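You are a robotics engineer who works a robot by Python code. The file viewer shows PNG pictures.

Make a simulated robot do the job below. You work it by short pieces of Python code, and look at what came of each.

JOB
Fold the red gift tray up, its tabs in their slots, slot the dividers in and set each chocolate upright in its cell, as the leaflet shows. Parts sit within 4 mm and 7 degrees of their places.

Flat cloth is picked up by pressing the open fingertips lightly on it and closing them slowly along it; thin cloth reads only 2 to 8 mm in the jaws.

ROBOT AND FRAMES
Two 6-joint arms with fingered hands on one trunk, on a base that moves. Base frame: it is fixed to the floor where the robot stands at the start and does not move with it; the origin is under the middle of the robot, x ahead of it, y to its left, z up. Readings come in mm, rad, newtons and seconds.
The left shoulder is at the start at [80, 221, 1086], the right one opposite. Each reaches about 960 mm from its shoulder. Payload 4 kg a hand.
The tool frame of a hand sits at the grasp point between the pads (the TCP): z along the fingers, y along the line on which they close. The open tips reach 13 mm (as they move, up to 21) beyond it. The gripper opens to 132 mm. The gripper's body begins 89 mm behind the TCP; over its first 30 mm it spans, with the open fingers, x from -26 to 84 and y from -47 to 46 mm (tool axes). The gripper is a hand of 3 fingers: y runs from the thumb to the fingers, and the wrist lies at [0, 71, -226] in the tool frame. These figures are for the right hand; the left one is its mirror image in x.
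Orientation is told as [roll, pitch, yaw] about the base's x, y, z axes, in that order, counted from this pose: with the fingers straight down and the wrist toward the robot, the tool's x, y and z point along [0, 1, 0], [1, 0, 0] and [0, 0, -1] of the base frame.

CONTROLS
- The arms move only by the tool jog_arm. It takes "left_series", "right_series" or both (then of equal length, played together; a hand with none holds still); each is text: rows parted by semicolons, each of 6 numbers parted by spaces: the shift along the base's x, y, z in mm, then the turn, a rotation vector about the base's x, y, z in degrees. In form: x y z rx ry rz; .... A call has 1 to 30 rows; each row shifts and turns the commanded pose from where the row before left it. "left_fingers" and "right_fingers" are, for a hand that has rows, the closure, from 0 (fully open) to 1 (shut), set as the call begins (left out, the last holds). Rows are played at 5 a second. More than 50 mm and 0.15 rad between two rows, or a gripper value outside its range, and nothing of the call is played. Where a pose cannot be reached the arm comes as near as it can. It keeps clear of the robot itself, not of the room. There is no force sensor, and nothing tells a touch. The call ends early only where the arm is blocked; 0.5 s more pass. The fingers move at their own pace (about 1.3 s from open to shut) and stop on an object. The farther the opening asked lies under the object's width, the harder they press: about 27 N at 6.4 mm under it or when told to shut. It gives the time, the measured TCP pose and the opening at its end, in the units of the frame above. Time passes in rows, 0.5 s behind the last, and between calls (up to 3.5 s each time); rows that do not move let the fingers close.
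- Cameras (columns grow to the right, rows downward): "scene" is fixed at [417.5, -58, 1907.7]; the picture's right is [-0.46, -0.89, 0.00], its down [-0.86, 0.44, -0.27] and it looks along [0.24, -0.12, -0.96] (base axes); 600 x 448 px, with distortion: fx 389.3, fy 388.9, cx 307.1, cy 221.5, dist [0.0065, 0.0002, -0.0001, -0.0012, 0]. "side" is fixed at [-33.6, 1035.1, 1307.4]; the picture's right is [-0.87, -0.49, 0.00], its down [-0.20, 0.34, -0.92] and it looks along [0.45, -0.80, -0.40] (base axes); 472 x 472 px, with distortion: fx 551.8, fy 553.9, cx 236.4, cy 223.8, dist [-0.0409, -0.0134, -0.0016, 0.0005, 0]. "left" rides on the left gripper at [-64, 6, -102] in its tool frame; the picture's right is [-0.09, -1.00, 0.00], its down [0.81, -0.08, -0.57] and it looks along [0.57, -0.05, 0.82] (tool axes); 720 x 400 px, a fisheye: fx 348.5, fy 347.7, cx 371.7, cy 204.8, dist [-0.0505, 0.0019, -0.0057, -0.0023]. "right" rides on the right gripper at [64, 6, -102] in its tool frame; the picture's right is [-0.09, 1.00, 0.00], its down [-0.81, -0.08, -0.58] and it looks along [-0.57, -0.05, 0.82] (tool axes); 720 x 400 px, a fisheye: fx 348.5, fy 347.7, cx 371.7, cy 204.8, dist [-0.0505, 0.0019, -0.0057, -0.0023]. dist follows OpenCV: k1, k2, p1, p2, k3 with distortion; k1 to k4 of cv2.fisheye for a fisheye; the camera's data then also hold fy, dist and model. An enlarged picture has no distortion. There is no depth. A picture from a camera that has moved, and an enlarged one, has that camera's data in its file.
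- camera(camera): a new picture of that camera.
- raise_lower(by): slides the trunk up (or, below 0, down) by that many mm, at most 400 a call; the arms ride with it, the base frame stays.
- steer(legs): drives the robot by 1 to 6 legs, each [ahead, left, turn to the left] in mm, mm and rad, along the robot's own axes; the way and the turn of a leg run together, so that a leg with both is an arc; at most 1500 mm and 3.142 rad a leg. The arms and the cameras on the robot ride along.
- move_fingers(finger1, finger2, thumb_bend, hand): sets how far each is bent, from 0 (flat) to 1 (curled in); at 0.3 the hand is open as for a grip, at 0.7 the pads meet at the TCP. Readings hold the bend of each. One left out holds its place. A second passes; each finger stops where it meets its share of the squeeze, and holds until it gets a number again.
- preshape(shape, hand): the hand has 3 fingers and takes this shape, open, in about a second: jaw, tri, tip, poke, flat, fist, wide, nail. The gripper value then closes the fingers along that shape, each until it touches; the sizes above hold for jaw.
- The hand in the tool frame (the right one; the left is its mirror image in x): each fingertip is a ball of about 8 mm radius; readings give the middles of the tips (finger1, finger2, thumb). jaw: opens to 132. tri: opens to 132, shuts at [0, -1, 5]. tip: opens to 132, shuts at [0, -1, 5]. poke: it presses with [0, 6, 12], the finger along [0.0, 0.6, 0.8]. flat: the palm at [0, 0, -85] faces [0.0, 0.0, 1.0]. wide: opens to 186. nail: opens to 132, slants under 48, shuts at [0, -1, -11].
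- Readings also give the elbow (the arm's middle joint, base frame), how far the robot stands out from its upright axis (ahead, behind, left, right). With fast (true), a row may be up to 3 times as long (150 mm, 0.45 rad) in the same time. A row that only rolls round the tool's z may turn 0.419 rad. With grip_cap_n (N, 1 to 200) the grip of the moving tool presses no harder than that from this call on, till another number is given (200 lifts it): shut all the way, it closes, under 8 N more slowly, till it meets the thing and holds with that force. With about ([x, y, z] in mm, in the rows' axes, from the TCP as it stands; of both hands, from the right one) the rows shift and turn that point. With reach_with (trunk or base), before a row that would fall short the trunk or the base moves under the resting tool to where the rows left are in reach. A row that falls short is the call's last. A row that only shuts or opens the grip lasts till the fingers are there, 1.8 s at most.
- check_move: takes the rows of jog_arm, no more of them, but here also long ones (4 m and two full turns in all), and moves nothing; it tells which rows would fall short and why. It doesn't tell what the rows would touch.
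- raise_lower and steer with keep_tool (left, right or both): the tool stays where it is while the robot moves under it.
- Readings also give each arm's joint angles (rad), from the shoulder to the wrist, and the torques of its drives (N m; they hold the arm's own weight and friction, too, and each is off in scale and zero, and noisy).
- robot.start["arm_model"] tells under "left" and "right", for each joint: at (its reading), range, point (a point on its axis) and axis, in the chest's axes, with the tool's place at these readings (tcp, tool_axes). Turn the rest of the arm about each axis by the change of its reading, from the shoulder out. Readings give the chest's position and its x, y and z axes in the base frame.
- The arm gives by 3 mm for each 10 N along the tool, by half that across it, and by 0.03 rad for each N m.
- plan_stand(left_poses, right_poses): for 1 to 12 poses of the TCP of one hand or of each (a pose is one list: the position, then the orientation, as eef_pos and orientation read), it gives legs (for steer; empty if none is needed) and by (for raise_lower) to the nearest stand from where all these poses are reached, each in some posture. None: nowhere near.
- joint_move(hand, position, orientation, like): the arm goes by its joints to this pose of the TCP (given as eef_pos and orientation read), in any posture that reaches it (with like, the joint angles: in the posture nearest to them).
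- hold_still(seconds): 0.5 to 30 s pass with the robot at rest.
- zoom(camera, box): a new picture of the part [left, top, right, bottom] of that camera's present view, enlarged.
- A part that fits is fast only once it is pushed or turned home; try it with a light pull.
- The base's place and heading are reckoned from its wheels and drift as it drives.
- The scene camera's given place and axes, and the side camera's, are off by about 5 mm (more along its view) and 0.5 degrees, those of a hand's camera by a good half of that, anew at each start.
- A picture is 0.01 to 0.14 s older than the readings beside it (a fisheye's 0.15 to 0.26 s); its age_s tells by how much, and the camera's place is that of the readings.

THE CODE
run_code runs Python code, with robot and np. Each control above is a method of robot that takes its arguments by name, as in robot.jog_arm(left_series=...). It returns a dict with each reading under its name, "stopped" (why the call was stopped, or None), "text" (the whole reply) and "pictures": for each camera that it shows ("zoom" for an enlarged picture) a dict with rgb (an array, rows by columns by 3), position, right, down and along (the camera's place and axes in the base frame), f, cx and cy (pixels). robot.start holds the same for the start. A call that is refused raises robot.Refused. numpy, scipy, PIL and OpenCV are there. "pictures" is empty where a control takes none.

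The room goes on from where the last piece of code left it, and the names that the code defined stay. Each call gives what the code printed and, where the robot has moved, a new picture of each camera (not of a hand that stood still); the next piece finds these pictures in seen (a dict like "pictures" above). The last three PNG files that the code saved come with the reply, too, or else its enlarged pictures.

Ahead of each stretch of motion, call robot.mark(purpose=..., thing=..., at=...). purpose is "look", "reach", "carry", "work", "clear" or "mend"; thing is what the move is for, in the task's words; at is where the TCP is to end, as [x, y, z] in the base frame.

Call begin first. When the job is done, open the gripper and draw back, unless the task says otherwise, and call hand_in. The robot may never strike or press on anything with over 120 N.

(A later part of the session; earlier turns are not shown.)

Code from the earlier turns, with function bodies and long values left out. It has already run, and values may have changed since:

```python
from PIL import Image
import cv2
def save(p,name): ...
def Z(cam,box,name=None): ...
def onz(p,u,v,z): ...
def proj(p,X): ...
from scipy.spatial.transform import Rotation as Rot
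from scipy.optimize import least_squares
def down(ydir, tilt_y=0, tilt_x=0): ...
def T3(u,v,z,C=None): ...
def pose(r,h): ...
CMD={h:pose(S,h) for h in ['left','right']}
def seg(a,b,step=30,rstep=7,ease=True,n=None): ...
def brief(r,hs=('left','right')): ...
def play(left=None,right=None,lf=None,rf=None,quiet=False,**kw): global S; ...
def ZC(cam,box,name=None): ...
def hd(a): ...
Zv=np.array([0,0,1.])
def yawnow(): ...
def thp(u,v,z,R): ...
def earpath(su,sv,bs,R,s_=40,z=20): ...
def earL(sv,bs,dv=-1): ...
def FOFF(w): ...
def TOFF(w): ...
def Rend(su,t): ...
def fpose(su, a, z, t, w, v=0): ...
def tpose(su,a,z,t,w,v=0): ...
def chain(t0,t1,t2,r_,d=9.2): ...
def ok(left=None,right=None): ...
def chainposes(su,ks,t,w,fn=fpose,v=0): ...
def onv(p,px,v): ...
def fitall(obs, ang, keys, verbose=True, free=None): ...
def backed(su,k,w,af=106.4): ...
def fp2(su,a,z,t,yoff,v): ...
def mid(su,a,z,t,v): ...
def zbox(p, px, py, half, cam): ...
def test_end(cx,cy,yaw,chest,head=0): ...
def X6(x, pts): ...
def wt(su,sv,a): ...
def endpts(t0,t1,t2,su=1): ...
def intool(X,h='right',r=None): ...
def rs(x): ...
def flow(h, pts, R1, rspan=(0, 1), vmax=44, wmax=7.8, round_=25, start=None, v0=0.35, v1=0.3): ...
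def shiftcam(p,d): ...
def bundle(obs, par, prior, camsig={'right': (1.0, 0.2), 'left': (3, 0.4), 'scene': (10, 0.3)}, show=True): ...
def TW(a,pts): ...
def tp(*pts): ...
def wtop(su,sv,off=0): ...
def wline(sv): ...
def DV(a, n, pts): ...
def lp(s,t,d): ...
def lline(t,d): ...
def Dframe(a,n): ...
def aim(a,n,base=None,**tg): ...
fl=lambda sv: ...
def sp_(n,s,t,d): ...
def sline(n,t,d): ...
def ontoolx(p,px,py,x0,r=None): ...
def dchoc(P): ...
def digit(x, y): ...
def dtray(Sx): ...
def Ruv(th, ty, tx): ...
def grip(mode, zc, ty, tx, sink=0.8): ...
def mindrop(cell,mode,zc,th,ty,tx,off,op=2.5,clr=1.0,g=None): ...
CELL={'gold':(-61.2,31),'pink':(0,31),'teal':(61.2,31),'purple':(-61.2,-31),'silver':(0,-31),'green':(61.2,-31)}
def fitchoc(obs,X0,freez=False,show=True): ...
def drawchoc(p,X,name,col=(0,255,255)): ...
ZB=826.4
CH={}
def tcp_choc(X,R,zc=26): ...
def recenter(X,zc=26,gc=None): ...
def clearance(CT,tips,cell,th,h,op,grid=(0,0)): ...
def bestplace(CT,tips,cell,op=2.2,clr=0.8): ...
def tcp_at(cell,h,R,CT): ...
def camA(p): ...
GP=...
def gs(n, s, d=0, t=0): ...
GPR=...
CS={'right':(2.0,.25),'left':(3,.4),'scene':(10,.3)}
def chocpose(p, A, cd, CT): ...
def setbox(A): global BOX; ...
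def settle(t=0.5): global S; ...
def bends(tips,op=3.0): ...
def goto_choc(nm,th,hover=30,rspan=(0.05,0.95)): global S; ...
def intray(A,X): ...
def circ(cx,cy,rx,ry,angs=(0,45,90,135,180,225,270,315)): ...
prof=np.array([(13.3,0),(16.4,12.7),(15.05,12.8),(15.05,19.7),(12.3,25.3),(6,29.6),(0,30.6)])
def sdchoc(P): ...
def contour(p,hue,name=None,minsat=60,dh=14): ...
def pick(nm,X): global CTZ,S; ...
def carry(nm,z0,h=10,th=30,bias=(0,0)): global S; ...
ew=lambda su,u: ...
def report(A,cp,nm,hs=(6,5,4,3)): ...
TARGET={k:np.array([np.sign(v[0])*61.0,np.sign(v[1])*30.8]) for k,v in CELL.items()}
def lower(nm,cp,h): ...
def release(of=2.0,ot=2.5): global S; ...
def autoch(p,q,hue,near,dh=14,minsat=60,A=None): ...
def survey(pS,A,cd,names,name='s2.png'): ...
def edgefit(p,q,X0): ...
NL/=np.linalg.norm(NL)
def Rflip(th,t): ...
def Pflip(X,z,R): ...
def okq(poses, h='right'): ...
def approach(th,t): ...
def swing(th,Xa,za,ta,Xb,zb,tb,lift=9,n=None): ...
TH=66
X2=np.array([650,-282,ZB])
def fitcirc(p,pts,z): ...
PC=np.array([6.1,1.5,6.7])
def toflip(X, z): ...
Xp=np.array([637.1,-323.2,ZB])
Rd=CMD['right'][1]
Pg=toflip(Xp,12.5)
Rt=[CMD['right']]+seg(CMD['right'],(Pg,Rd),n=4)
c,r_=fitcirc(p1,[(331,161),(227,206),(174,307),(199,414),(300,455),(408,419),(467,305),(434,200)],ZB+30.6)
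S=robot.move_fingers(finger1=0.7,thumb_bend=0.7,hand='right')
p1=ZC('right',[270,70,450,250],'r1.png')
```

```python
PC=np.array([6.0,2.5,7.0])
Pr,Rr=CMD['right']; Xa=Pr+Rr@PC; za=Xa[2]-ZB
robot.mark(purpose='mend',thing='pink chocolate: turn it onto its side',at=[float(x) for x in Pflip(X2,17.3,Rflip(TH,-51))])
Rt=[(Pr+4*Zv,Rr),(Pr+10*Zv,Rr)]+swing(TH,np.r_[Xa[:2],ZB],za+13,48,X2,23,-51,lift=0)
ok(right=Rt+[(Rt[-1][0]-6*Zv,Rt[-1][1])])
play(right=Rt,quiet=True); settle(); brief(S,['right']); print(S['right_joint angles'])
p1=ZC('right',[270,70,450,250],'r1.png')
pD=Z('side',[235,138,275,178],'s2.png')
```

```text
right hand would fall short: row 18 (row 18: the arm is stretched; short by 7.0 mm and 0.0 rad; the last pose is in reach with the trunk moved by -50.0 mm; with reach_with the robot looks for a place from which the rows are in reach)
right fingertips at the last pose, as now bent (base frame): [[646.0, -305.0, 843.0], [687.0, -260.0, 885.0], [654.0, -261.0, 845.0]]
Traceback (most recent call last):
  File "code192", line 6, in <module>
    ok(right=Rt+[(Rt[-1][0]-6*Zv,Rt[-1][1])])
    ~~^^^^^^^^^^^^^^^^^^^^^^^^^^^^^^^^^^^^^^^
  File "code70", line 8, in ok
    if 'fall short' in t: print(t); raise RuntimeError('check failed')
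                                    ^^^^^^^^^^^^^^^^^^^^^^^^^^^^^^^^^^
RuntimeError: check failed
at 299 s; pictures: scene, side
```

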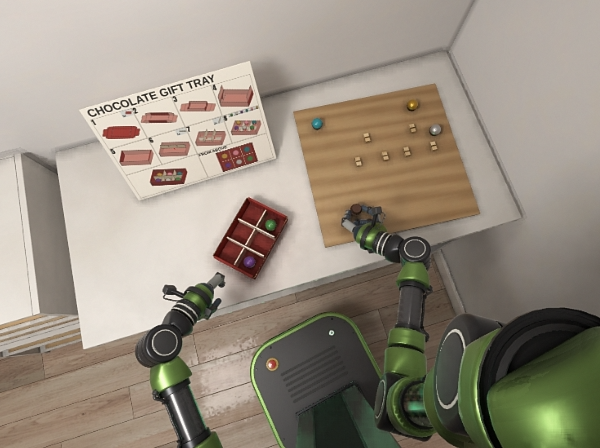

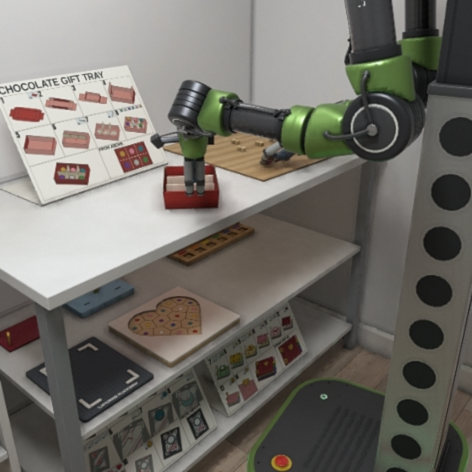

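```python
X2=np.array([633,-288,ZB])
Rt=[(Pr+4*Zv,Rr),(Pr+10*Zv,Rr)]+swing(TH,np.r_[Xa[:2],ZB],za+13,48,X2,23,-51,lift=0)
ok(right=Rt+[(Rt[-1][0]-8*Zv,Rt[-1][1])]+[(Pflip(X2,16,Rflip(TH,t)),Rflip(TH,t)) for t in (-25,0,12,24,34,42,48)])
play(right=Rt,quiet=True); settle(); brief(S,['right']); print(S['right_joint angles'])
p1=ZC('right',[270,70,450,250],'r1.png')
pD=Z('side',[235,138,275,178],'s2.png')
```

```text
right uvz [ 177.9 -205.3  857.2] err [ 2.1 -2.1 -0.6] rerr [0.2 0.1 0.4] w 29.4 tips [[11.3, 23.8, 7.9], [-12.3, -21.3, -44.1], [0.7, -19.3, 6.3]] 
    tipsUVZ [[194.5, -225.5, 848.7], [181.6, -166.8, 889.7], [163.7, -193.5, 848.7]] tq [0.17, 24.19, 0.94, 9.31, 0.56, -0.54, 0.29]
t 303.6 stopped None [] chest [198.9, 8.0, 1479.1]
[0.298, 0.6, 0.0, 0.545, 0.586, -1.852, 1.946]
at 304 s; pictures: scene, right, side, r1.png, s2.png
```

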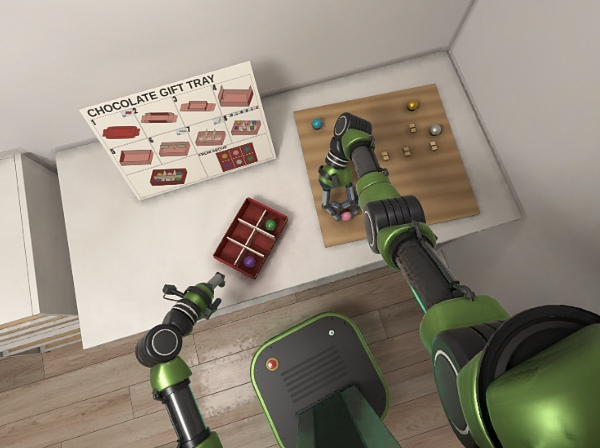

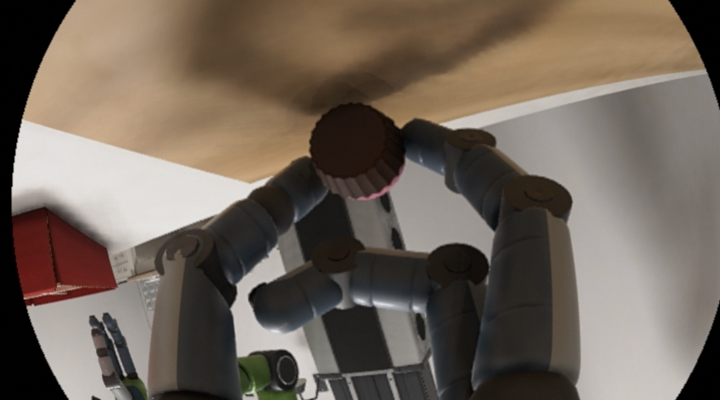

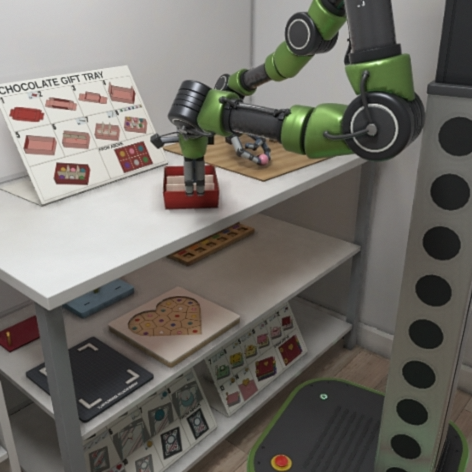

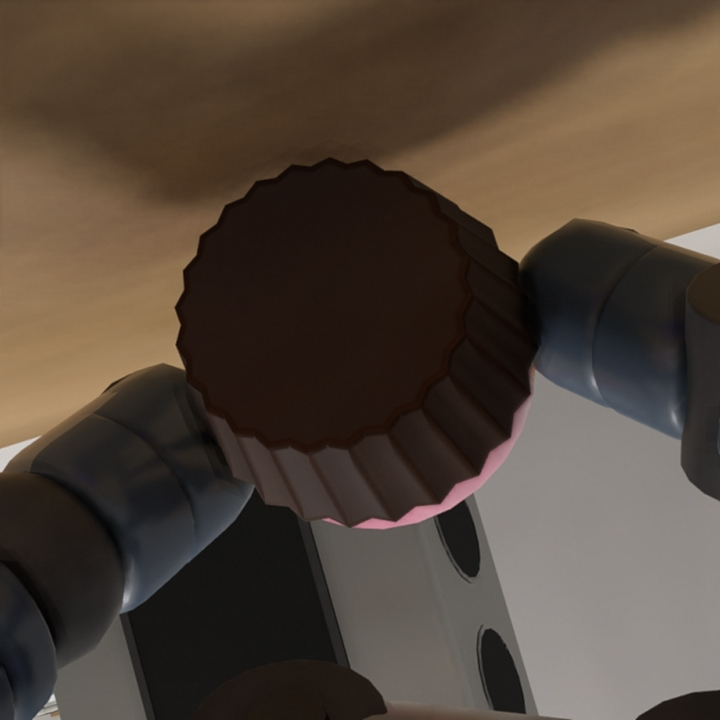

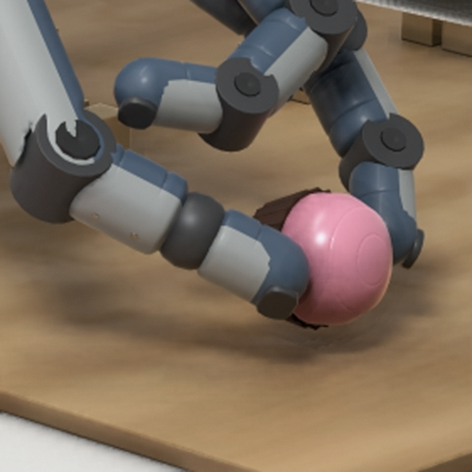

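```python
print('camera height',p1['position'][2]-ZB)
Pr,Rr=CMD['right']
play(right=[(Pr-3*Zv,Rr),(Pr-5.5*Zv,Rr)])
release(5,5); settle(); brief(S,['right'])
p1=ZC('right',[270,70,450,250],'r1.png')
pD=Z('side',[235,138,275,178],'s2.png')
pS2=Z('scene',[325,198,365,228],'s1.png')
```

```text
camera height 50.64546804990766
right uvz [ 177.  -202.7  852.6] err [1.1 0.6 0.3] rerr [0.2 0.1 0.4] w 29.4 tips [[11.3, 23.8, 7.9], [-12.3, -21.3, -44.1], [0.7, -19.3, 6.3]] 
    tipsUVZ [[193.5, -222.9, 844.1], [180.7, -164.2, 885.1], [162.7, -190.9, 844.1]] tq [0.59, 24.59, 0.84, 8.97, 0.5, -0.47, 0.21]
t 304.9 stopped None [] chest [198.8, 8.1, 1479.1]
{'finger1': 0.581, 'thumb_bend': 0.609}
[[12.1, 28.4, 5.6], [-12.3, -21.3, -44.1], [-0.4, -25.3, 3.6]] [0.57, 1.0, 0.6]
right uvz [ 176.9 -202.7  852.5] err [1.  0.5 0.2] rerr [0.2 0.1 0.4] w 39.2 tips [[12.0, 28.9, 5.5], [-12.3, -21.3, -44.1], [-0.4, -25.3, 3.6]] 
    tipsUVZ [[198.2, -225.4, 846.0], [180.6, -164.3, 885.0], [160.0, -185.0, 845.3]] tq [0.2, 25.28, 1.02, 8.38, 0.54, -0.45, 0.26]
t 306.8 stopped None [] chest [198.8, 8.0, 1479.1]
at 307 s; pictures: scene, right, side, r1.png, s2.png, s1.png
```

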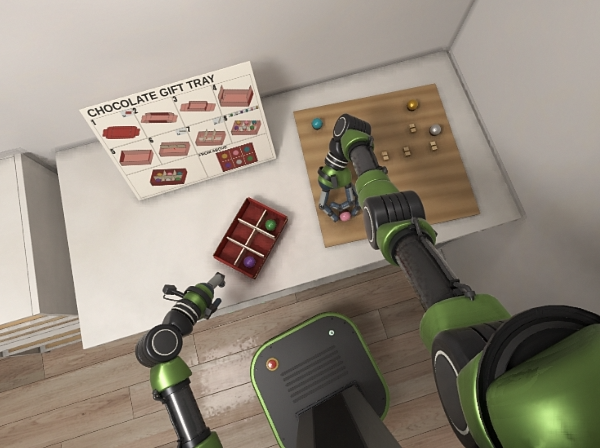

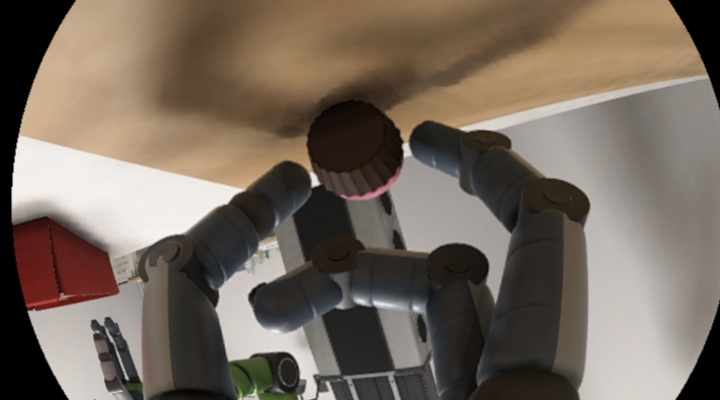

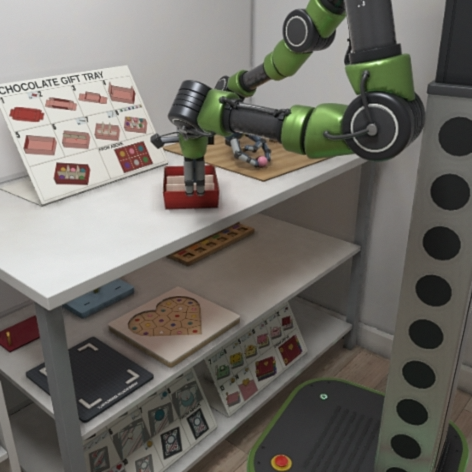

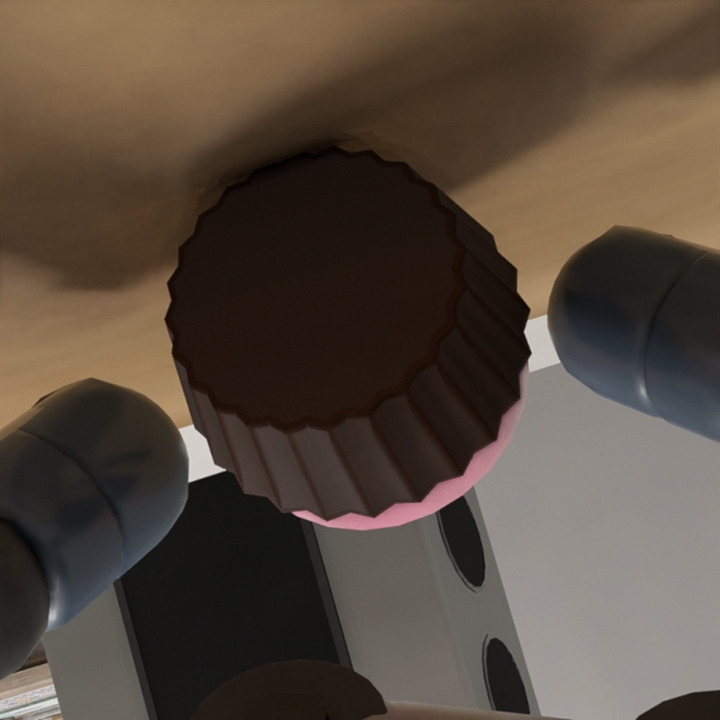

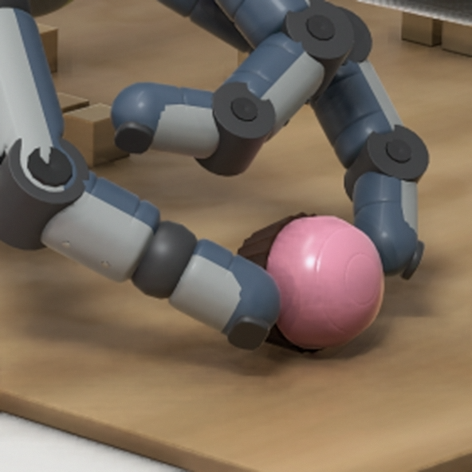

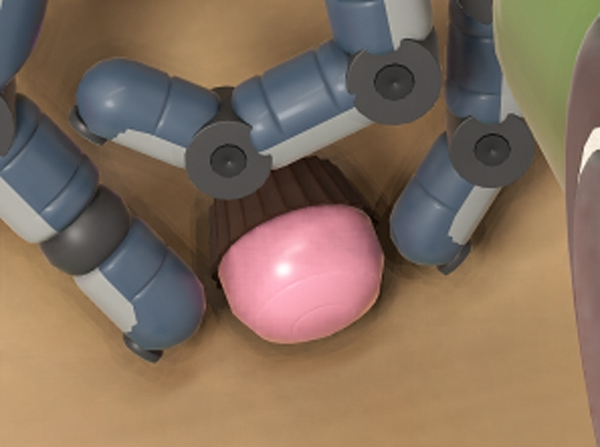

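```python
Pr,Rr=CMD['right']; Xa=Pr+Rr@PC; za=Xa[2]-ZB; print(Xa,za)
Rt=swing(TH,np.r_[Xa[:2],ZB],za,-51,np.r_[Xa[:2],ZB],za,47,lift=0)
ok(right=Rt)
robot.mark(purpose='mend',thing='pink chocolate: new grip to stand it upright',at=[float(x) for x in Rt[-1][0]])
play(right=Rt,quiet=True); settle(); brief(S,['right'])
p1=ZC('right',[270,70,450,250],'r1.png')
pD=Z('side',[235,138,275,178],'s2.png')
pS2=Z('scene',[325,198,365,228],'s1.png')
```

```text
[ 633.  -288.   843.9] 17.5
right uvz [ 169.  -211.5  844.9] err [ 0.6 -0.4 -0. ] rerr [0.1 1.7 0.2] w 39.2 tips [[12.0, 28.9, 5.5], [-12.3, -21.3, -44.1], [-0.4, -25.3, 3.6]] 
    tipsUVZ [[196.1, -228.1, 843.8], [127.1, -220.9, 871.5], [156.1, -189.5, 846.9]] tq [0.6, 1.37, 1.33, 11.24, 1.03, 0.13, -0.1]
t 311.1 stopped None [] chest [197.5, 7.7, 1479.6]
at 311 s; pictures: scene, right, side, r1.png, s2.png, s1.png
```

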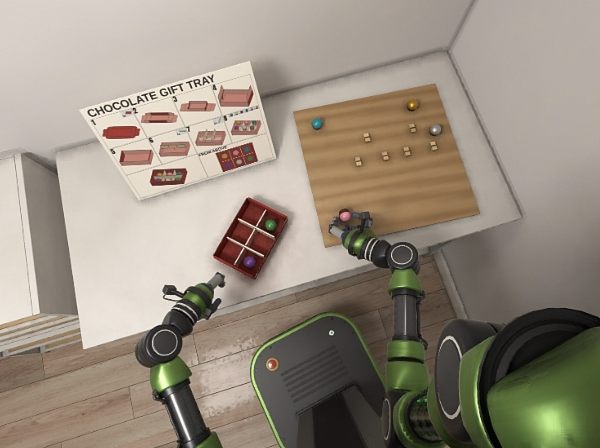

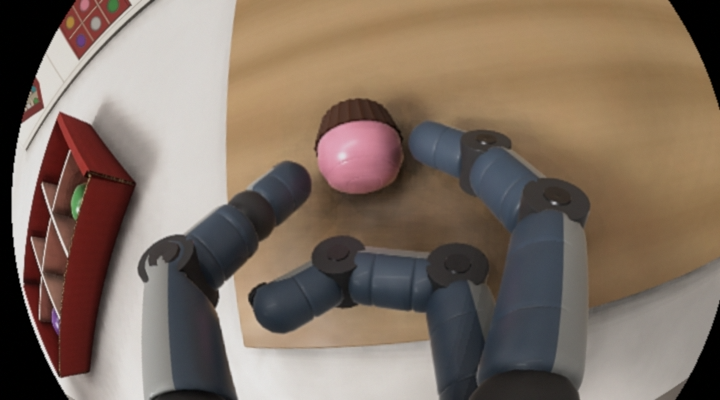

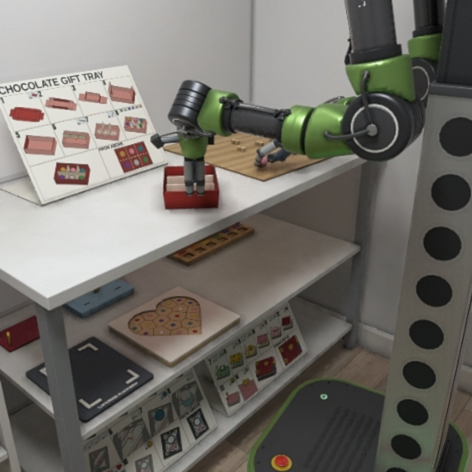

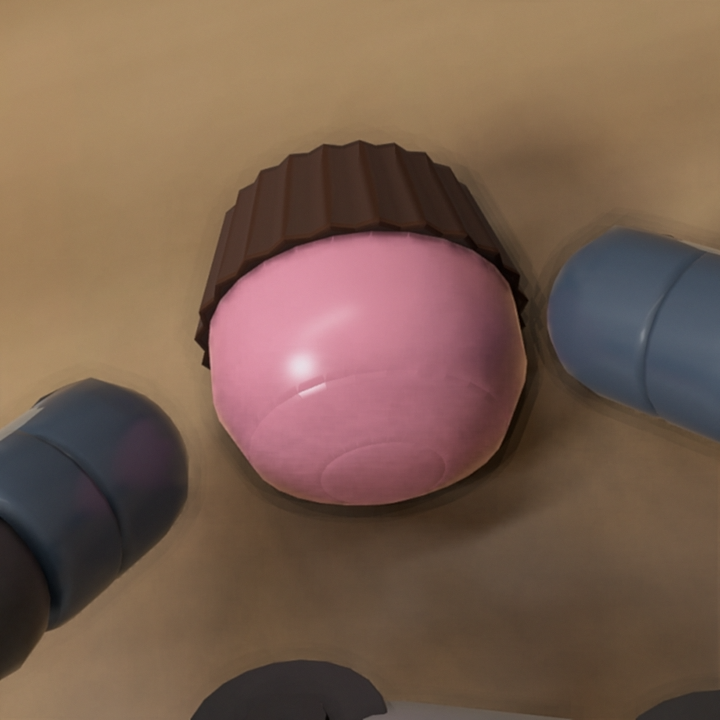

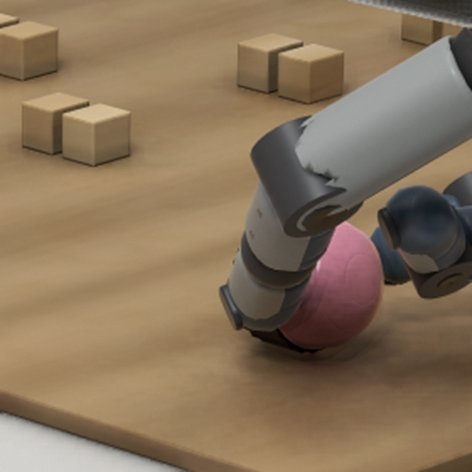

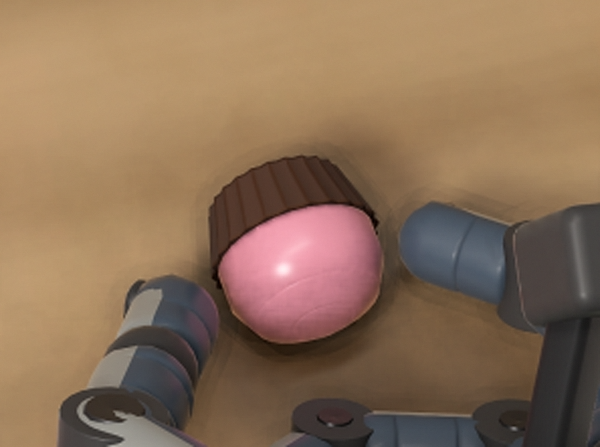

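```python
top=onz(p1,383,472,ZB+19.9); P,R=pose(S,'right'); n=R@NL; ax=np.cross(Zv,n); ax/=np.linalg.norm(ax)
if ax@(-R[:,2])<0: ax=-ax
ax=ax*np.cos(np.radians(13.7))+Zv*np.sin(np.radians(13.7))
Xm=top-12.1*ax; print(Xm,intool(Xm).round(1),PC, proj(p1,np.array([Xm,top-29.6*ax,top-16.9*ax])).round(0))
```

```text
[ 635.33 -287.49  843.43] [[6.9 0.7 8.6]] [6.  2.5 7. ] [[362. 370.]
 [335. 235.]
 [354. 331.]]
at 311 s; pictures: none, as the robot has not moved
```

```python
Pr,Rr=CMD['right']; d=Rr@(intool(Xm)[0]-PC)*0.9
play(right=[(Pr+d,Rr)],quiet=True)
S=robot.move_fingers(finger1=0.7,thumb_bend=0.7,hand='right'); print(S['right_fingertips'],S['right_bend'])
Pr,Rr=CMD['right']; Xa=Pr+Rr@PC; za=Xa[2]-ZB
robot.mark(purpose='mend',thing='pink chocolate: stand it upright',at=[float(x) for x in Pflip(Xa,18,Rflip(TH,-29.5))])
Rt=[(Pr+1*Zv,Rr),(Pr+5*Zv,Rr)]+swing(TH,np.r_[Xa[:2],ZB],za+9,47,np.r_[Xa[:2],ZB],23,-29.5,lift=0)
ok(right=Rt)
play(right=Rt,quiet=True); settle(); brief(S,['right'])
p1=ZC('right',[270,70,450,250],'r1.png')
pD=Z('side',[235,138,275,178],'s2.png')
```

```text
[[12.7, 24.3, 7.5], [-12.3, -21.3, -44.1], [0.0, -18.2, 6.3]] [0.59, 1.0, 0.67]
right uvz [ 175.8 -204.3  857.7] err [ 1.8 -1.1 -0.3] rerr [0.5 1.5 0.1] w 29.0 tips [[11.3, 27.0, 7.9], [-12.3, -21.3, -44.1], [0.2, -15.0, 6.1]] 
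    tipsUVZ [[196.1, -225.0, 848.9], [170.8, -175.3, 898.7], [165.7, -194.0, 850.4]] tq [0.5, 18.0, 0.85, 11.31, 0.61, -0.2, 0.18]
t 317.1 stopped None [] chest [197.5, 7.4, 1479.7]
at 317 s; pictures: scene, right, side, r1.png, s2.png
```

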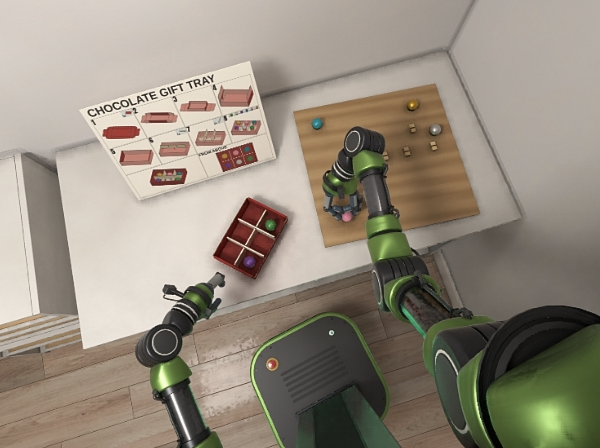

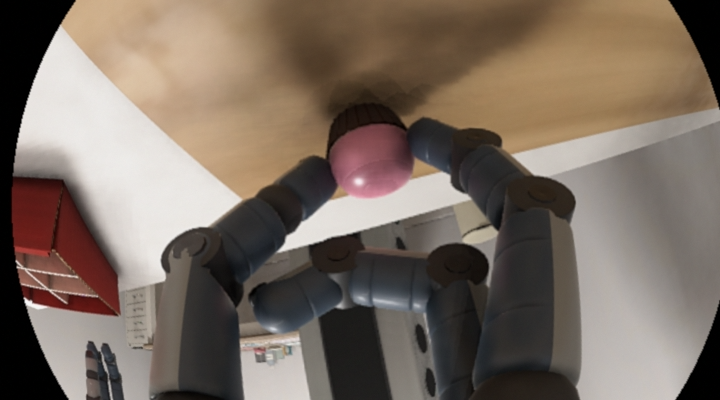

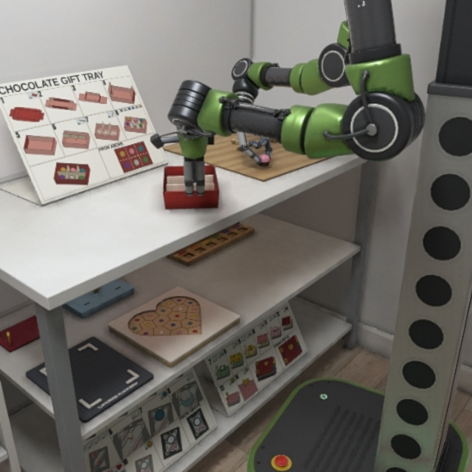

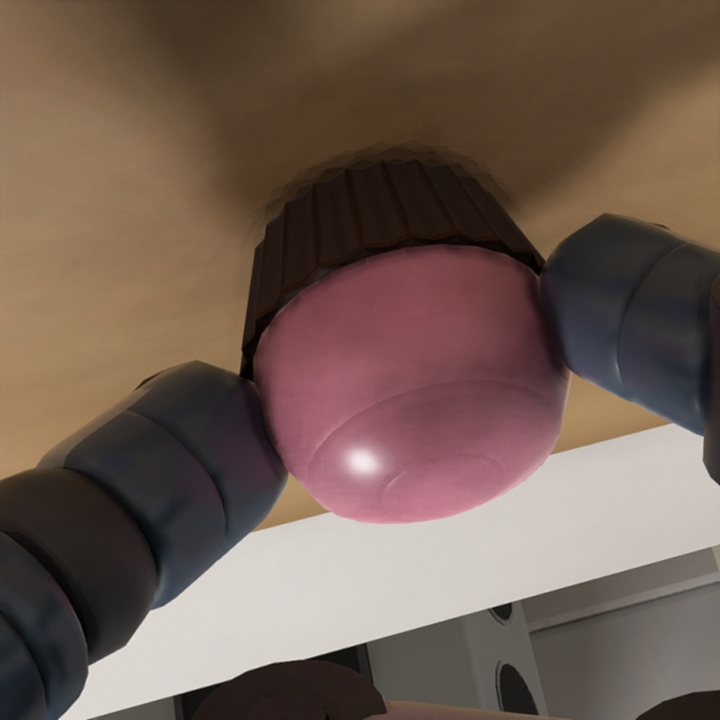

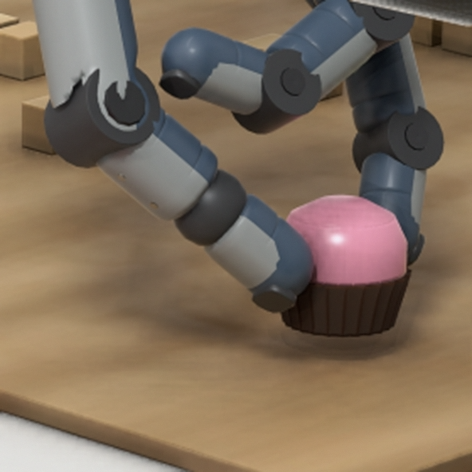

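```python
Pr,Rr=CMD['right']
play(right=[(Pr-2.5*Zv,Rr),(Pr-4.8*Zv,Rr)],quiet=True)
t=S['right_fingertips']; Xc=pose(S,'right')[0]+pose(S,'right')[1]@((np.array(t[0])+t[2])/2); print(Xc)
release(5,7)
t=S['right_fingertips']; gc=np.array([6.1,(t[0][1]+t[2][1])/2,6.7])
Pr,Rr=CMD['right']; Rv=Rflip(TH,0); off=Pr-pose(S,'right')[0]
Rt=[]
for k in np.linspace(0,1,6)[1:]:
    R=Rflip(TH,-29.5*(1-k)); Rt.append((np.array([Xc[0],Xc[1],ZB+18.5+k])-R@gc+off*(1-k),R))
ok(right=Rt)
robot.mark(purpose='reach',thing='pink chocolate',at=[float(x) for x in Rt[-1][0]])
play(right=Rt,quiet=True); settle(); brief(S,['right'])
p1=ZC('right',[250,60,470,280],'r1.png')
```

```text
[ 633.82 -291.99  845.86]
{'finger1': 0.563, 'thumb_bend': 0.623}
[[12.1, 33.1, 5.9], [-12.3, -21.3, -44.1], [-0.4, -22.4, 4.4]] [0.55, 1.0, 0.62]
right uvz [ 175.  -209.7  855.6] err [ 2. -2.  3.] rerr [0.1 1.5 0.3] w 39.7 tips [[12.0, 31.4, 4.4], [-12.3, -21.3, -44.1], [-0.4, -22.4, 4.4]] 
    tipsUVZ [[201.4, -230.6, 851.2], [154.3, -196.9, 899.8], [163.1, -190.8, 851.0]] tq [0.35, 11.61, 0.99, 11.11, 0.73, 0.26, 0.15]
t 321.3 stopped None [] chest [197.3, 7.1, 1479.4]
at 321 s; pictures: scene, right, side, r1.png
```

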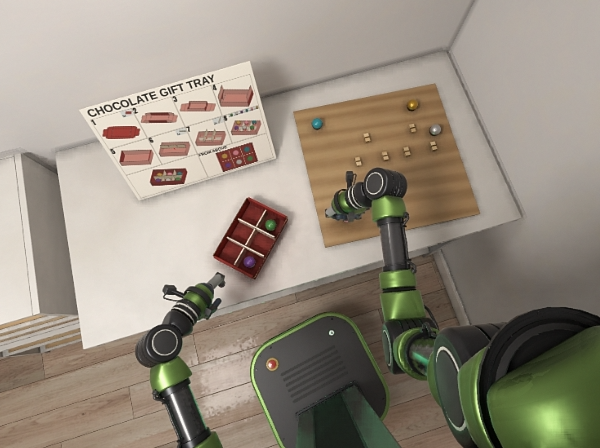

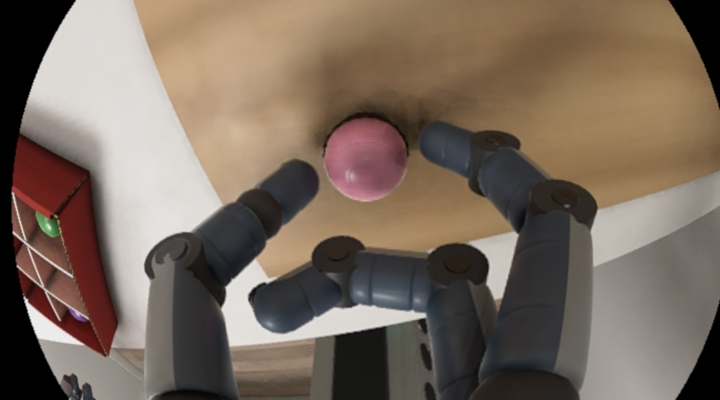

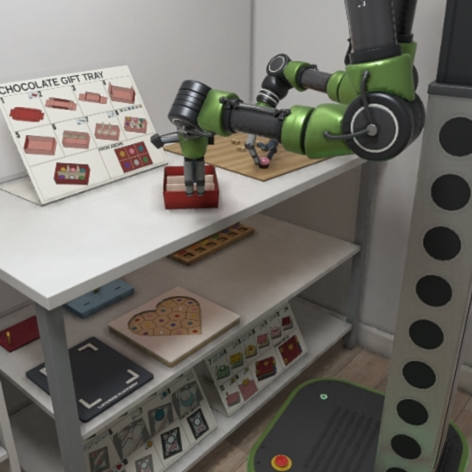

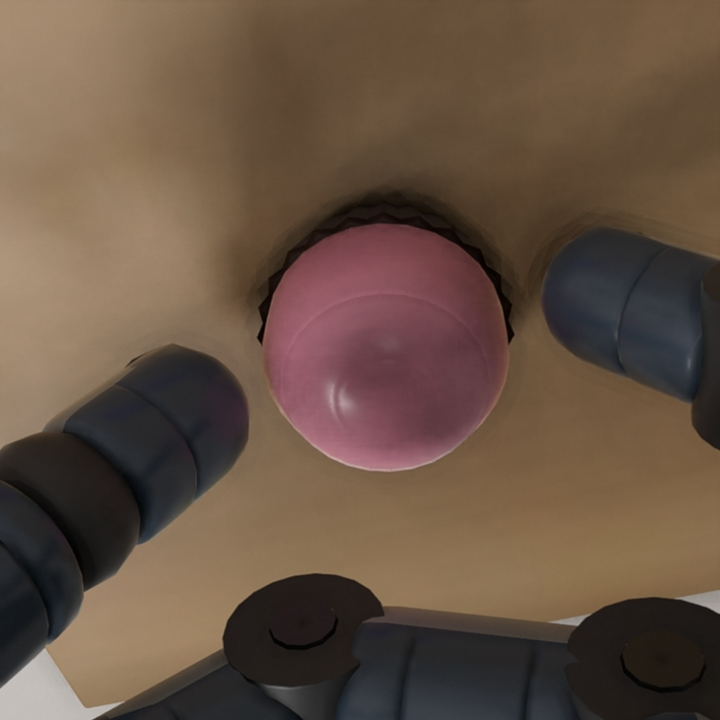

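```python
P,R=pose(S,'right'); CMD['right']=(P-np.array([0.3,-0.3,0.7]),Rot.from_rotvec([-.1,-.2,-.25],degrees=True).as_matrix()@R)
X=fitchoc([(p1,[(264,355),(387,471),(509,355),(300,435),(474,435),(387,223)])],np.r_[Xc[:2],ZB]); print(intool(X).round(1)); CH['pink']=X
def pick(nm,X,n=3,Rd=None):
    global S
    t=S['right_fingertips']; gc=np.array([6.3,(t[0][1]+t[2][1])/2,6.9])
    P,R=pose(S,'right'); Pc,Rc=CMD['right']; Rd=Rc if Rd is None else Rd
    Pg=np.array(X)+[0,0,19.0]-Rd@gc+(Pc-P)*[1,1,0.5]
    Rt=seg(CMD['right'],(Pg,Rd),n=n) if n>1 else [(Pg,Rd)]; ok(right=Rt)
    play(right=Rt,grip_cap_n=6,quiet=True)
    S=robot.move_fingers(finger1=0.7,thumb_bend=0.7,hand='right')
    z0=pose(S,'right')[0][2]-ZB; print('closed',S['right_fingertips'],S['right_bend'],'base at z_tool',z0,'xy',intool(X).round(1))
    return z0
def carry(nm,z0,h=10,th=30,bias=(0,0)):
    global S
    Pr,Rr=CMD['right']; Rp=down(-hd(yawnow()+th)); cell=TARGET[nm]+bias
    robot.mark(purpose='carry',thing=nm+' chocolate',at=[float(x) for x in T3(*cell,860)])
    play(right=[(Pr+0.5*Zv,Rr),(Pr+3*Zv,Rr),(Pr+9*Zv,Rr)],quiet=True)
    t=S['right_fingertips']; dist=np.linalg.norm(np.array(t[0])-t[2]); print('lifted',t,round(dist,1))
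    if dist<42: raise RuntimeError('pinch not on the band')
    CT=np.array([5.5,(t[0][1]+t[2][1])/2,z0])
    Pr,Rr=CMD['right']; Pt=tcp_at(cell,h,Rp,CT)
    Rt=flow('right',[Pr+46*Zv,Pt+(56-h)*Zv,Pt+12*Zv],Rp,(0.05,0.85),round_=14,vmax=40,v1=0.35)+[(Pt+4*Zv,Rp),(Pt,Rp)]
    ok(right=Rt); play(right=Rt,quiet=True); settle(); brief(S,['right'])
    return CT
z0=pick('pink',X,n=1,Rd=down(-hd(65.5)))
CT=carry('pink',z0,h=19,bias=(0,-0.5)); print(CT)
p1=ZC('right',[170,0,550,380],'r1.png')
pL=ZC('left',[470,20,650,200],'l1.png')
```

```text
choc [ 630.8 -289.8  826.4] res [ 0.  -0.7 -0.  -0.1 -0.1 -1.4]
[[ 2.4  1.6 29.2]]
closed [[11.9, 30.3, 8.6], [-12.3, -21.3, -44.1], [-0.2, -12.3, 4.7]] [0.56, 1.0, 0.69] base at z_tool 24.800000000000068 xy [[ 5.4  6.5 24.8]]
lifted [[11.9, 30.7, 9.3], [-12.3, -21.3, -44.1], [-0.4, -10.4, 3.8]] 43.3
right uvz [ -9.8  38.9 866.4] err [ 0.   2.5 -0.1] rerr [0.2 0.3 0.3] w 28.5 tips [[11.9, 30.7, 9.3], [-12.3, -21.3, -44.1], [-0.4, -9.8, 4.6]] 
    tipsUVZ [[15.9, 18.4, 857.0], [-31.0, 51.1, 910.6], [-15.2, 47.1, 861.8]] tq [0.66, 17.52, 0.99, 12.26, 0.54, 0.55, 0.03]
t 327.7 stopped None [] chest [197.8, 8.8, 1479.9]
[ 5.5  10.15 24.8 ]
at 328 s; pictures: scene, right, side, r1.png, l1.png
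```

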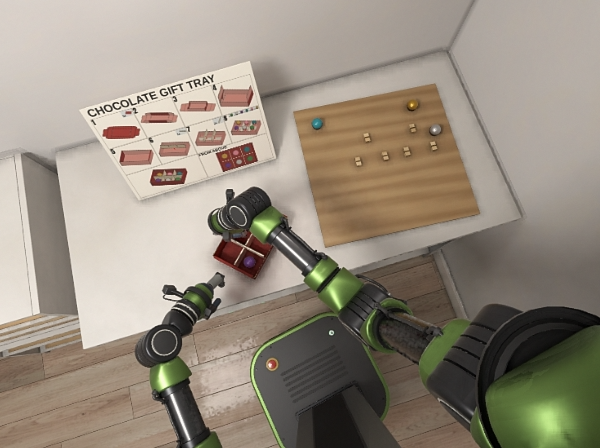

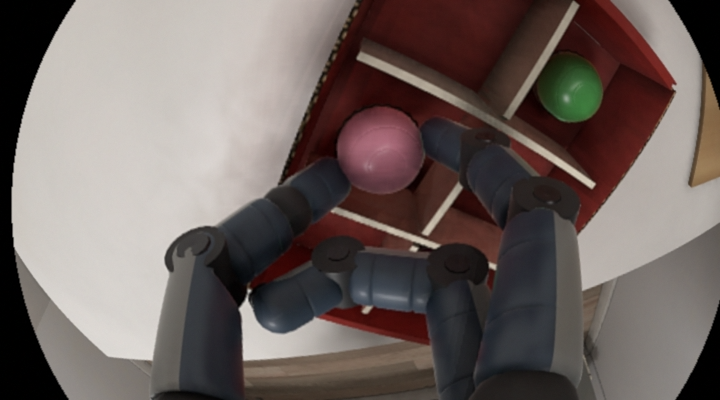

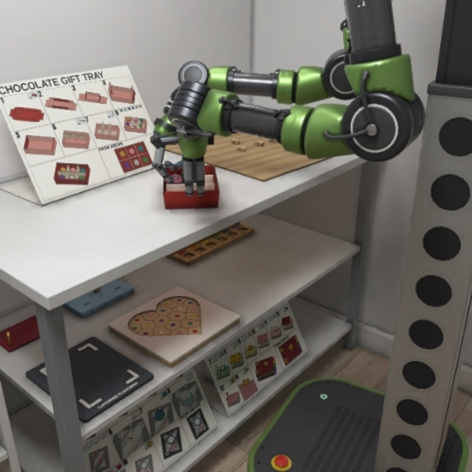

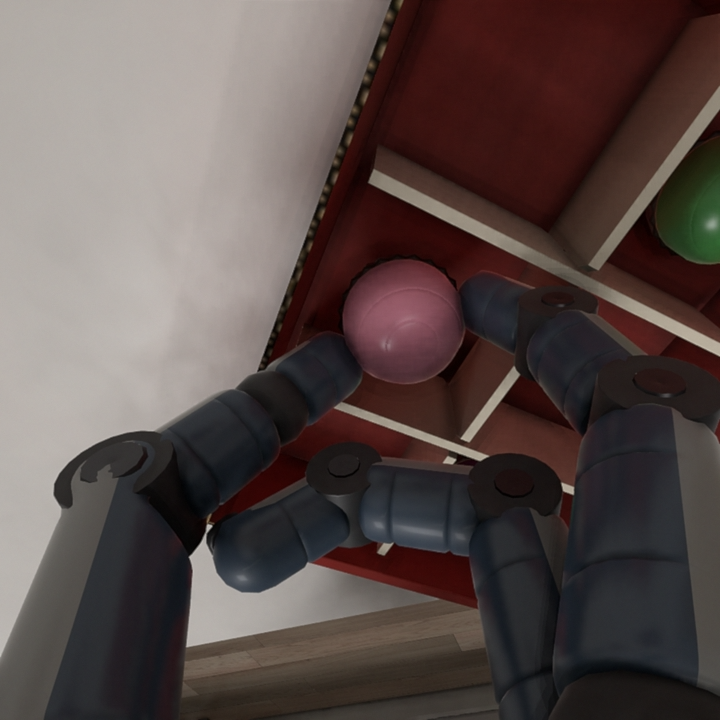

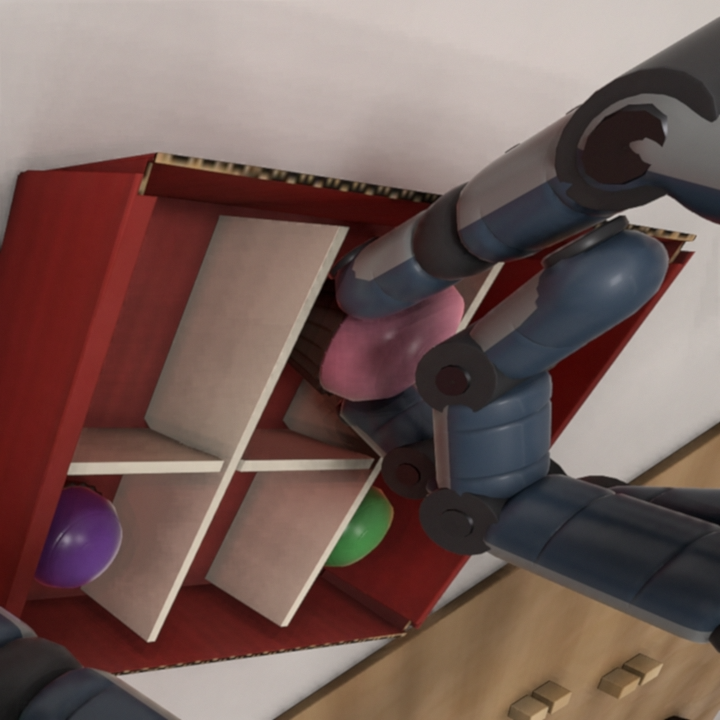

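```python
print(GP,GPR,CS,CT,CELL,TARGET,CH)
save(p1,'a.png'); save(pL,'b.png')
```

```text
{'cx': 698, 'cy': -25, 'yaw': 35.3, 'F': 84.6, 'N': 84.6, 'lu': -0.5, 'lv': -0.3, 'lh': 35.6, 'lyaw': 0.3, 'lpitch': 0, 'llean': 0, 'hl': 88.5, 'H': 35.6, 'hs': 58.1, 'ayaw_': 0.0, 'byaw_': 0.0} {'hl': 0.2, 'H': 0.2, 'cx': 10, 'cy': 10, 'yaw': 1, 'lh': 0.2, 'lpitch': 0.05, 'llean': 0.1, 'hs': 0.2, 'N': 1.5, 'F': 1.5, 'lu': 1.5, 'lv': 1.5, 'lyaw': 1, 'ayaw_': 1.5, 'byaw_': 1.5} {'right': (2.0, 0.25), 'left': (3, 0.4), 'scene': (10, 0.3)} [ 5.5  10.15 24.8 ] {'gold': (-61.2, 31), 'pink': (0, 31), 'teal': (61.2, 31), 'purple': (-61.2, -31), 'silver': (0, -31), 'green': (61.2, -31)} {'gold': array([-61. ,  30.8]), 'pink': array([ 0. , 30.8]), 'teal': array([61. , 30.8]), 'purple': array([-61. , -30.8]), 'silver': array([  0. , -30.8]), 'green': array([ 61. , -30.8])} {'gold': array([ 851.4, -645. ,  826.4]), 'silver': array([ 746.4 , -661.01,  826.4 ]), 'teal': array([ 929.5, -355. ,  826.4]), 'purple': array([ 684.97, -287.14,  826.4 ]), 'green': array([ 582.54, -389.97,  826.4 ]), 'pink': array([ 630.8 , -289.82,  826.4 ])}
at 328 s; pictures: a.png, b.png
```

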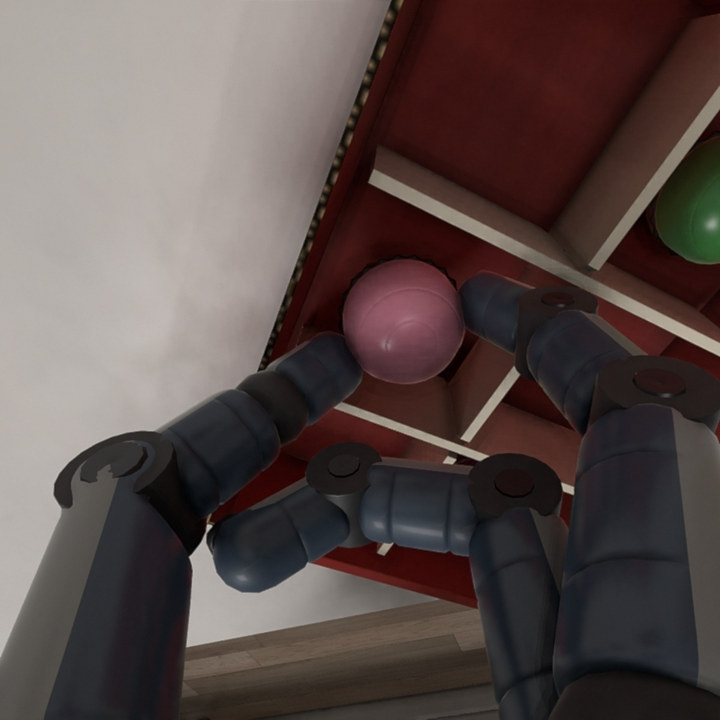

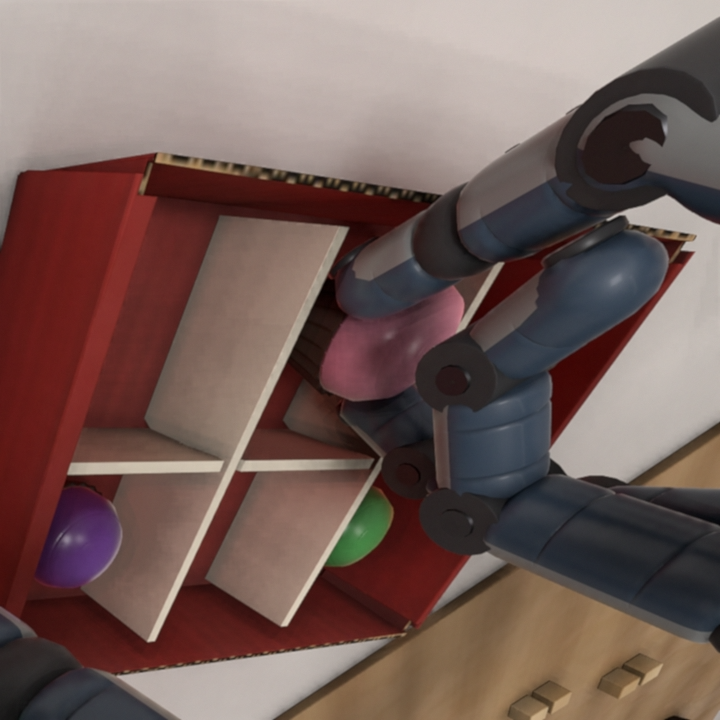

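```python
A0=dict(GP); A0.update(cx=699.8,cy=-23.3,yaw=35.35,lu=-0.4,lv=1.0,lyaw=0)
for nm,f in [('a+ top',gs('a',1)),('a+ bot t+',gs('a',1,1,1.5)),('a+ bot t-',gs('a',1,1,-1.5)),('l 31.9',lp(31.9,0,0)),('l 28.7',lp(28.7,0,0)),('l-28.7',lp(-28.7,0,0)),('l-31.9',lp(-31.9,0,0)),('b+ top',gs('b',1)),('b- top',gs('b',-1)),('a- top',gs('a',-1)),('b+ bot t+',gs('b',1,1,1.5)),('b+ bot t-',gs('b',1,1,-1.5)),('wtop -,+',wtop(-1,1)),('wtop +,+',wtop(1,1))]:
    print(nm,proj(p1,np.atleast_2d(f(A0))).round(0),proj(pL,np.atleast_2d(f(A0))).round(0))
```

```text
a+ top [[362. 175.]] [[502. 239.]]
a+ bot t+ [[366. 154.]] [[368. 227.]]
a+ bot t- [[370. 143.]] [[375. 228.]]
l 31.9 [[585. 277.]] [[375. 461.]]
l 28.7 [[577. 289.]] [[368. 461.]]
l-28.7 [[461. 448.]] [[226. 466.]]
l-31.9 [[456. 455.]] [[218. 466.]]
b+ top [[278. 386.]] [[335. 219.]]
b- top [[607. 505.]] [[143. 639.]]
a- top [[753. 368.]] [[278. 622.]]
b+ bot t+ [[297. 331.]] [[212. 208.]]
b+ bot t- [[300. 324.]] [[220. 209.]]
wtop -,+ [[202. 528.]] [[141. 152.]]
wtop +,+ [[ 504. -316.]] [[687. 231.]]
at 328 s; pictures: none, as the robot has not moved
```

```python
obs=[('right',p1,[(gs('a',1),372,177),(gs('a',1,1,-1.5),379,146),(lp(31.9,0,0),592,268),(lp(-28.7,0,0),466,440),(wline(1),397,0),(wline(1),263,370)]),
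     ('left',pL,[(gs('b',1),342,227),(gs('b',-1),153,640),(gs('a',-1),286,624),(gs('b',1,1,-1.5),220,215),(lp(-31.9,0,0),222,466),(lp(-28.7,0,0),239,465),(lp(28.7,0,0),374,464)])]
A,cd=bundle(obs,A0,GPR,CS)
q=shiftcam(p1,cd['right'])
Xm=chocpose(p1,A,cd,CT); print('by CT',Xm.round(1))
X=fitchoc([(q,[(343,320),(404,260),(404,383),(464,320)])],TW(A,[Xm])[0]); print(intray(A,X).round(1))
qL=shiftcam(pL,cd['left'])
X=fitchoc([(q,[(343,320),(404,260),(404,383),(464,320)]),(qL,[(464,305),(447,287),(321,375),(350,402),(326,345)])],TW(A,[Xm])[0],freez=True); print(intray(A,X).round(1))
setbox(A)
t=S['right_fingertips']
for h in range(6,20): print(h,np.round(clearance(CT,t,(0.9,29.5),30,h,2.5),1),np.round(clearance(CT,t,(0,30.8),30,h,2.5),1))
```

```text
{'cx': '700.6±2.1', 'cy': '-25.4±2.2', 'yaw': '35.3±0.4', 'F': '84.2±1.2', 'N': '84.6±1.5', 'lu': '-0.4±1.5', 'lv': '0.5±0.9', 'lh': '35.6±0.2', 'lyaw': '-0.4±0.5', 'lpitch': '0.0±0.0', 'llean': '-0.0±0.1', 'hl': '88.5±0.2', 'H': '35.7±0.2', 'hs': '57.9±0.2', 'ayaw_': '1.9±0.5', 'byaw_': '1.1±0.5'}
right [ 0.7 -0.1  2.9 -0.  -0.1 -0.1] res mm [-0.  -0.1 -0.3 -0.4 -0.   0.7  0.3 -0.1 -0.   0. ]
left [-1.8  0.4 -0.3  0.  -0.3  0.1] res mm [-0.8 -1.  -0.1 -0.3  0.4 -0.6  1.7 -0.1  1.2  0.8 -1.7  1.1 -0.3  0.3]
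by CT [-1.7 34.1 21.7]
choc [729.   -3.4 844.4] res [-0.1 -0.5 -1.2 -0.1]
[-1.5 35.9 21.7]
choc [729.7  -3.7 844.6] res [-0.2 -1.3 -0.7 -0.1  0.1 -1.  -2.6  1.5 -8.7]
[-0.9 36.4 21.9]
6 [-4.7 -1.5] [-3.7 -2.6]
7 [-4.3 -1.1] [-3.1 -2.2]
8 [-3.9 -0.6] [-2.8 -1.7]
9 [-3.3 -0.1] [-2.3 -1.1]
10 [-3.   0.6] [-1.7 -0.6]
11 [-2.5  1.1] [-1.4 -0. ]
12 [-2.   1.6] [-0.9  0.6]
13 [-1.6  2.2] [-0.4  1.1]
14 [-1.1  2.7] [0.  1.7]
15 [-0.6  3.3] [0.5 2.2]
16 [-0.2  3.8] [1.  2.7]
17 [0.2 4.4] [1.4 3.3]
18 [0.8 5. ] [1.9 3.9]
19 [1.2 5.5] [2.4 4.4]
at 328 s; pictures: none, as the robot has not moved
```

```python
def ovl(p,q,X,name,crop=None,sc=1):
    im=p['rgb'].copy(); a=np.linspace(0,2*np.pi,90)
    pts3=np.concatenate([np.c_[r_*np.cos(a),r_*np.sin(a),np.full(90,z)] for r_,z in prof])+X
    im=cv2.resize(im,None,fx=sc,fy=sc,interpolation=cv2.INTER_CUBIC)
    hull=cv2.convexHull((proj(q,pts3)*sc).astype(np.float32))[:,0]
    cv2.polylines(im,[hull.round().astype(np.int32)],True,(0,255,0),1)
    if crop: im=im[crop[1]*sc:crop[3]*sc,crop[0]*sc:crop[2]*sc]
    Image.fromarray(im).save(name)
print(prof)
Xc=TW(A,[[-1.6,35,21.7]])[0]
ovl(p1,q,Xc,'a.png',[280,200,540,460],3); ovl(pL,qL,Xc,'b.png',[260,220,520,480],3)
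```

```text
[[13.3   0.  ]
 [16.4  12.7 ]
 [15.05 12.8 ]
 [15.05 19.7 ]
 [12.3  25.3 ]
 [ 6.   29.6 ]
 [ 0.   30.6 ]]
at 328 s; pictures: a.png, b.png
```

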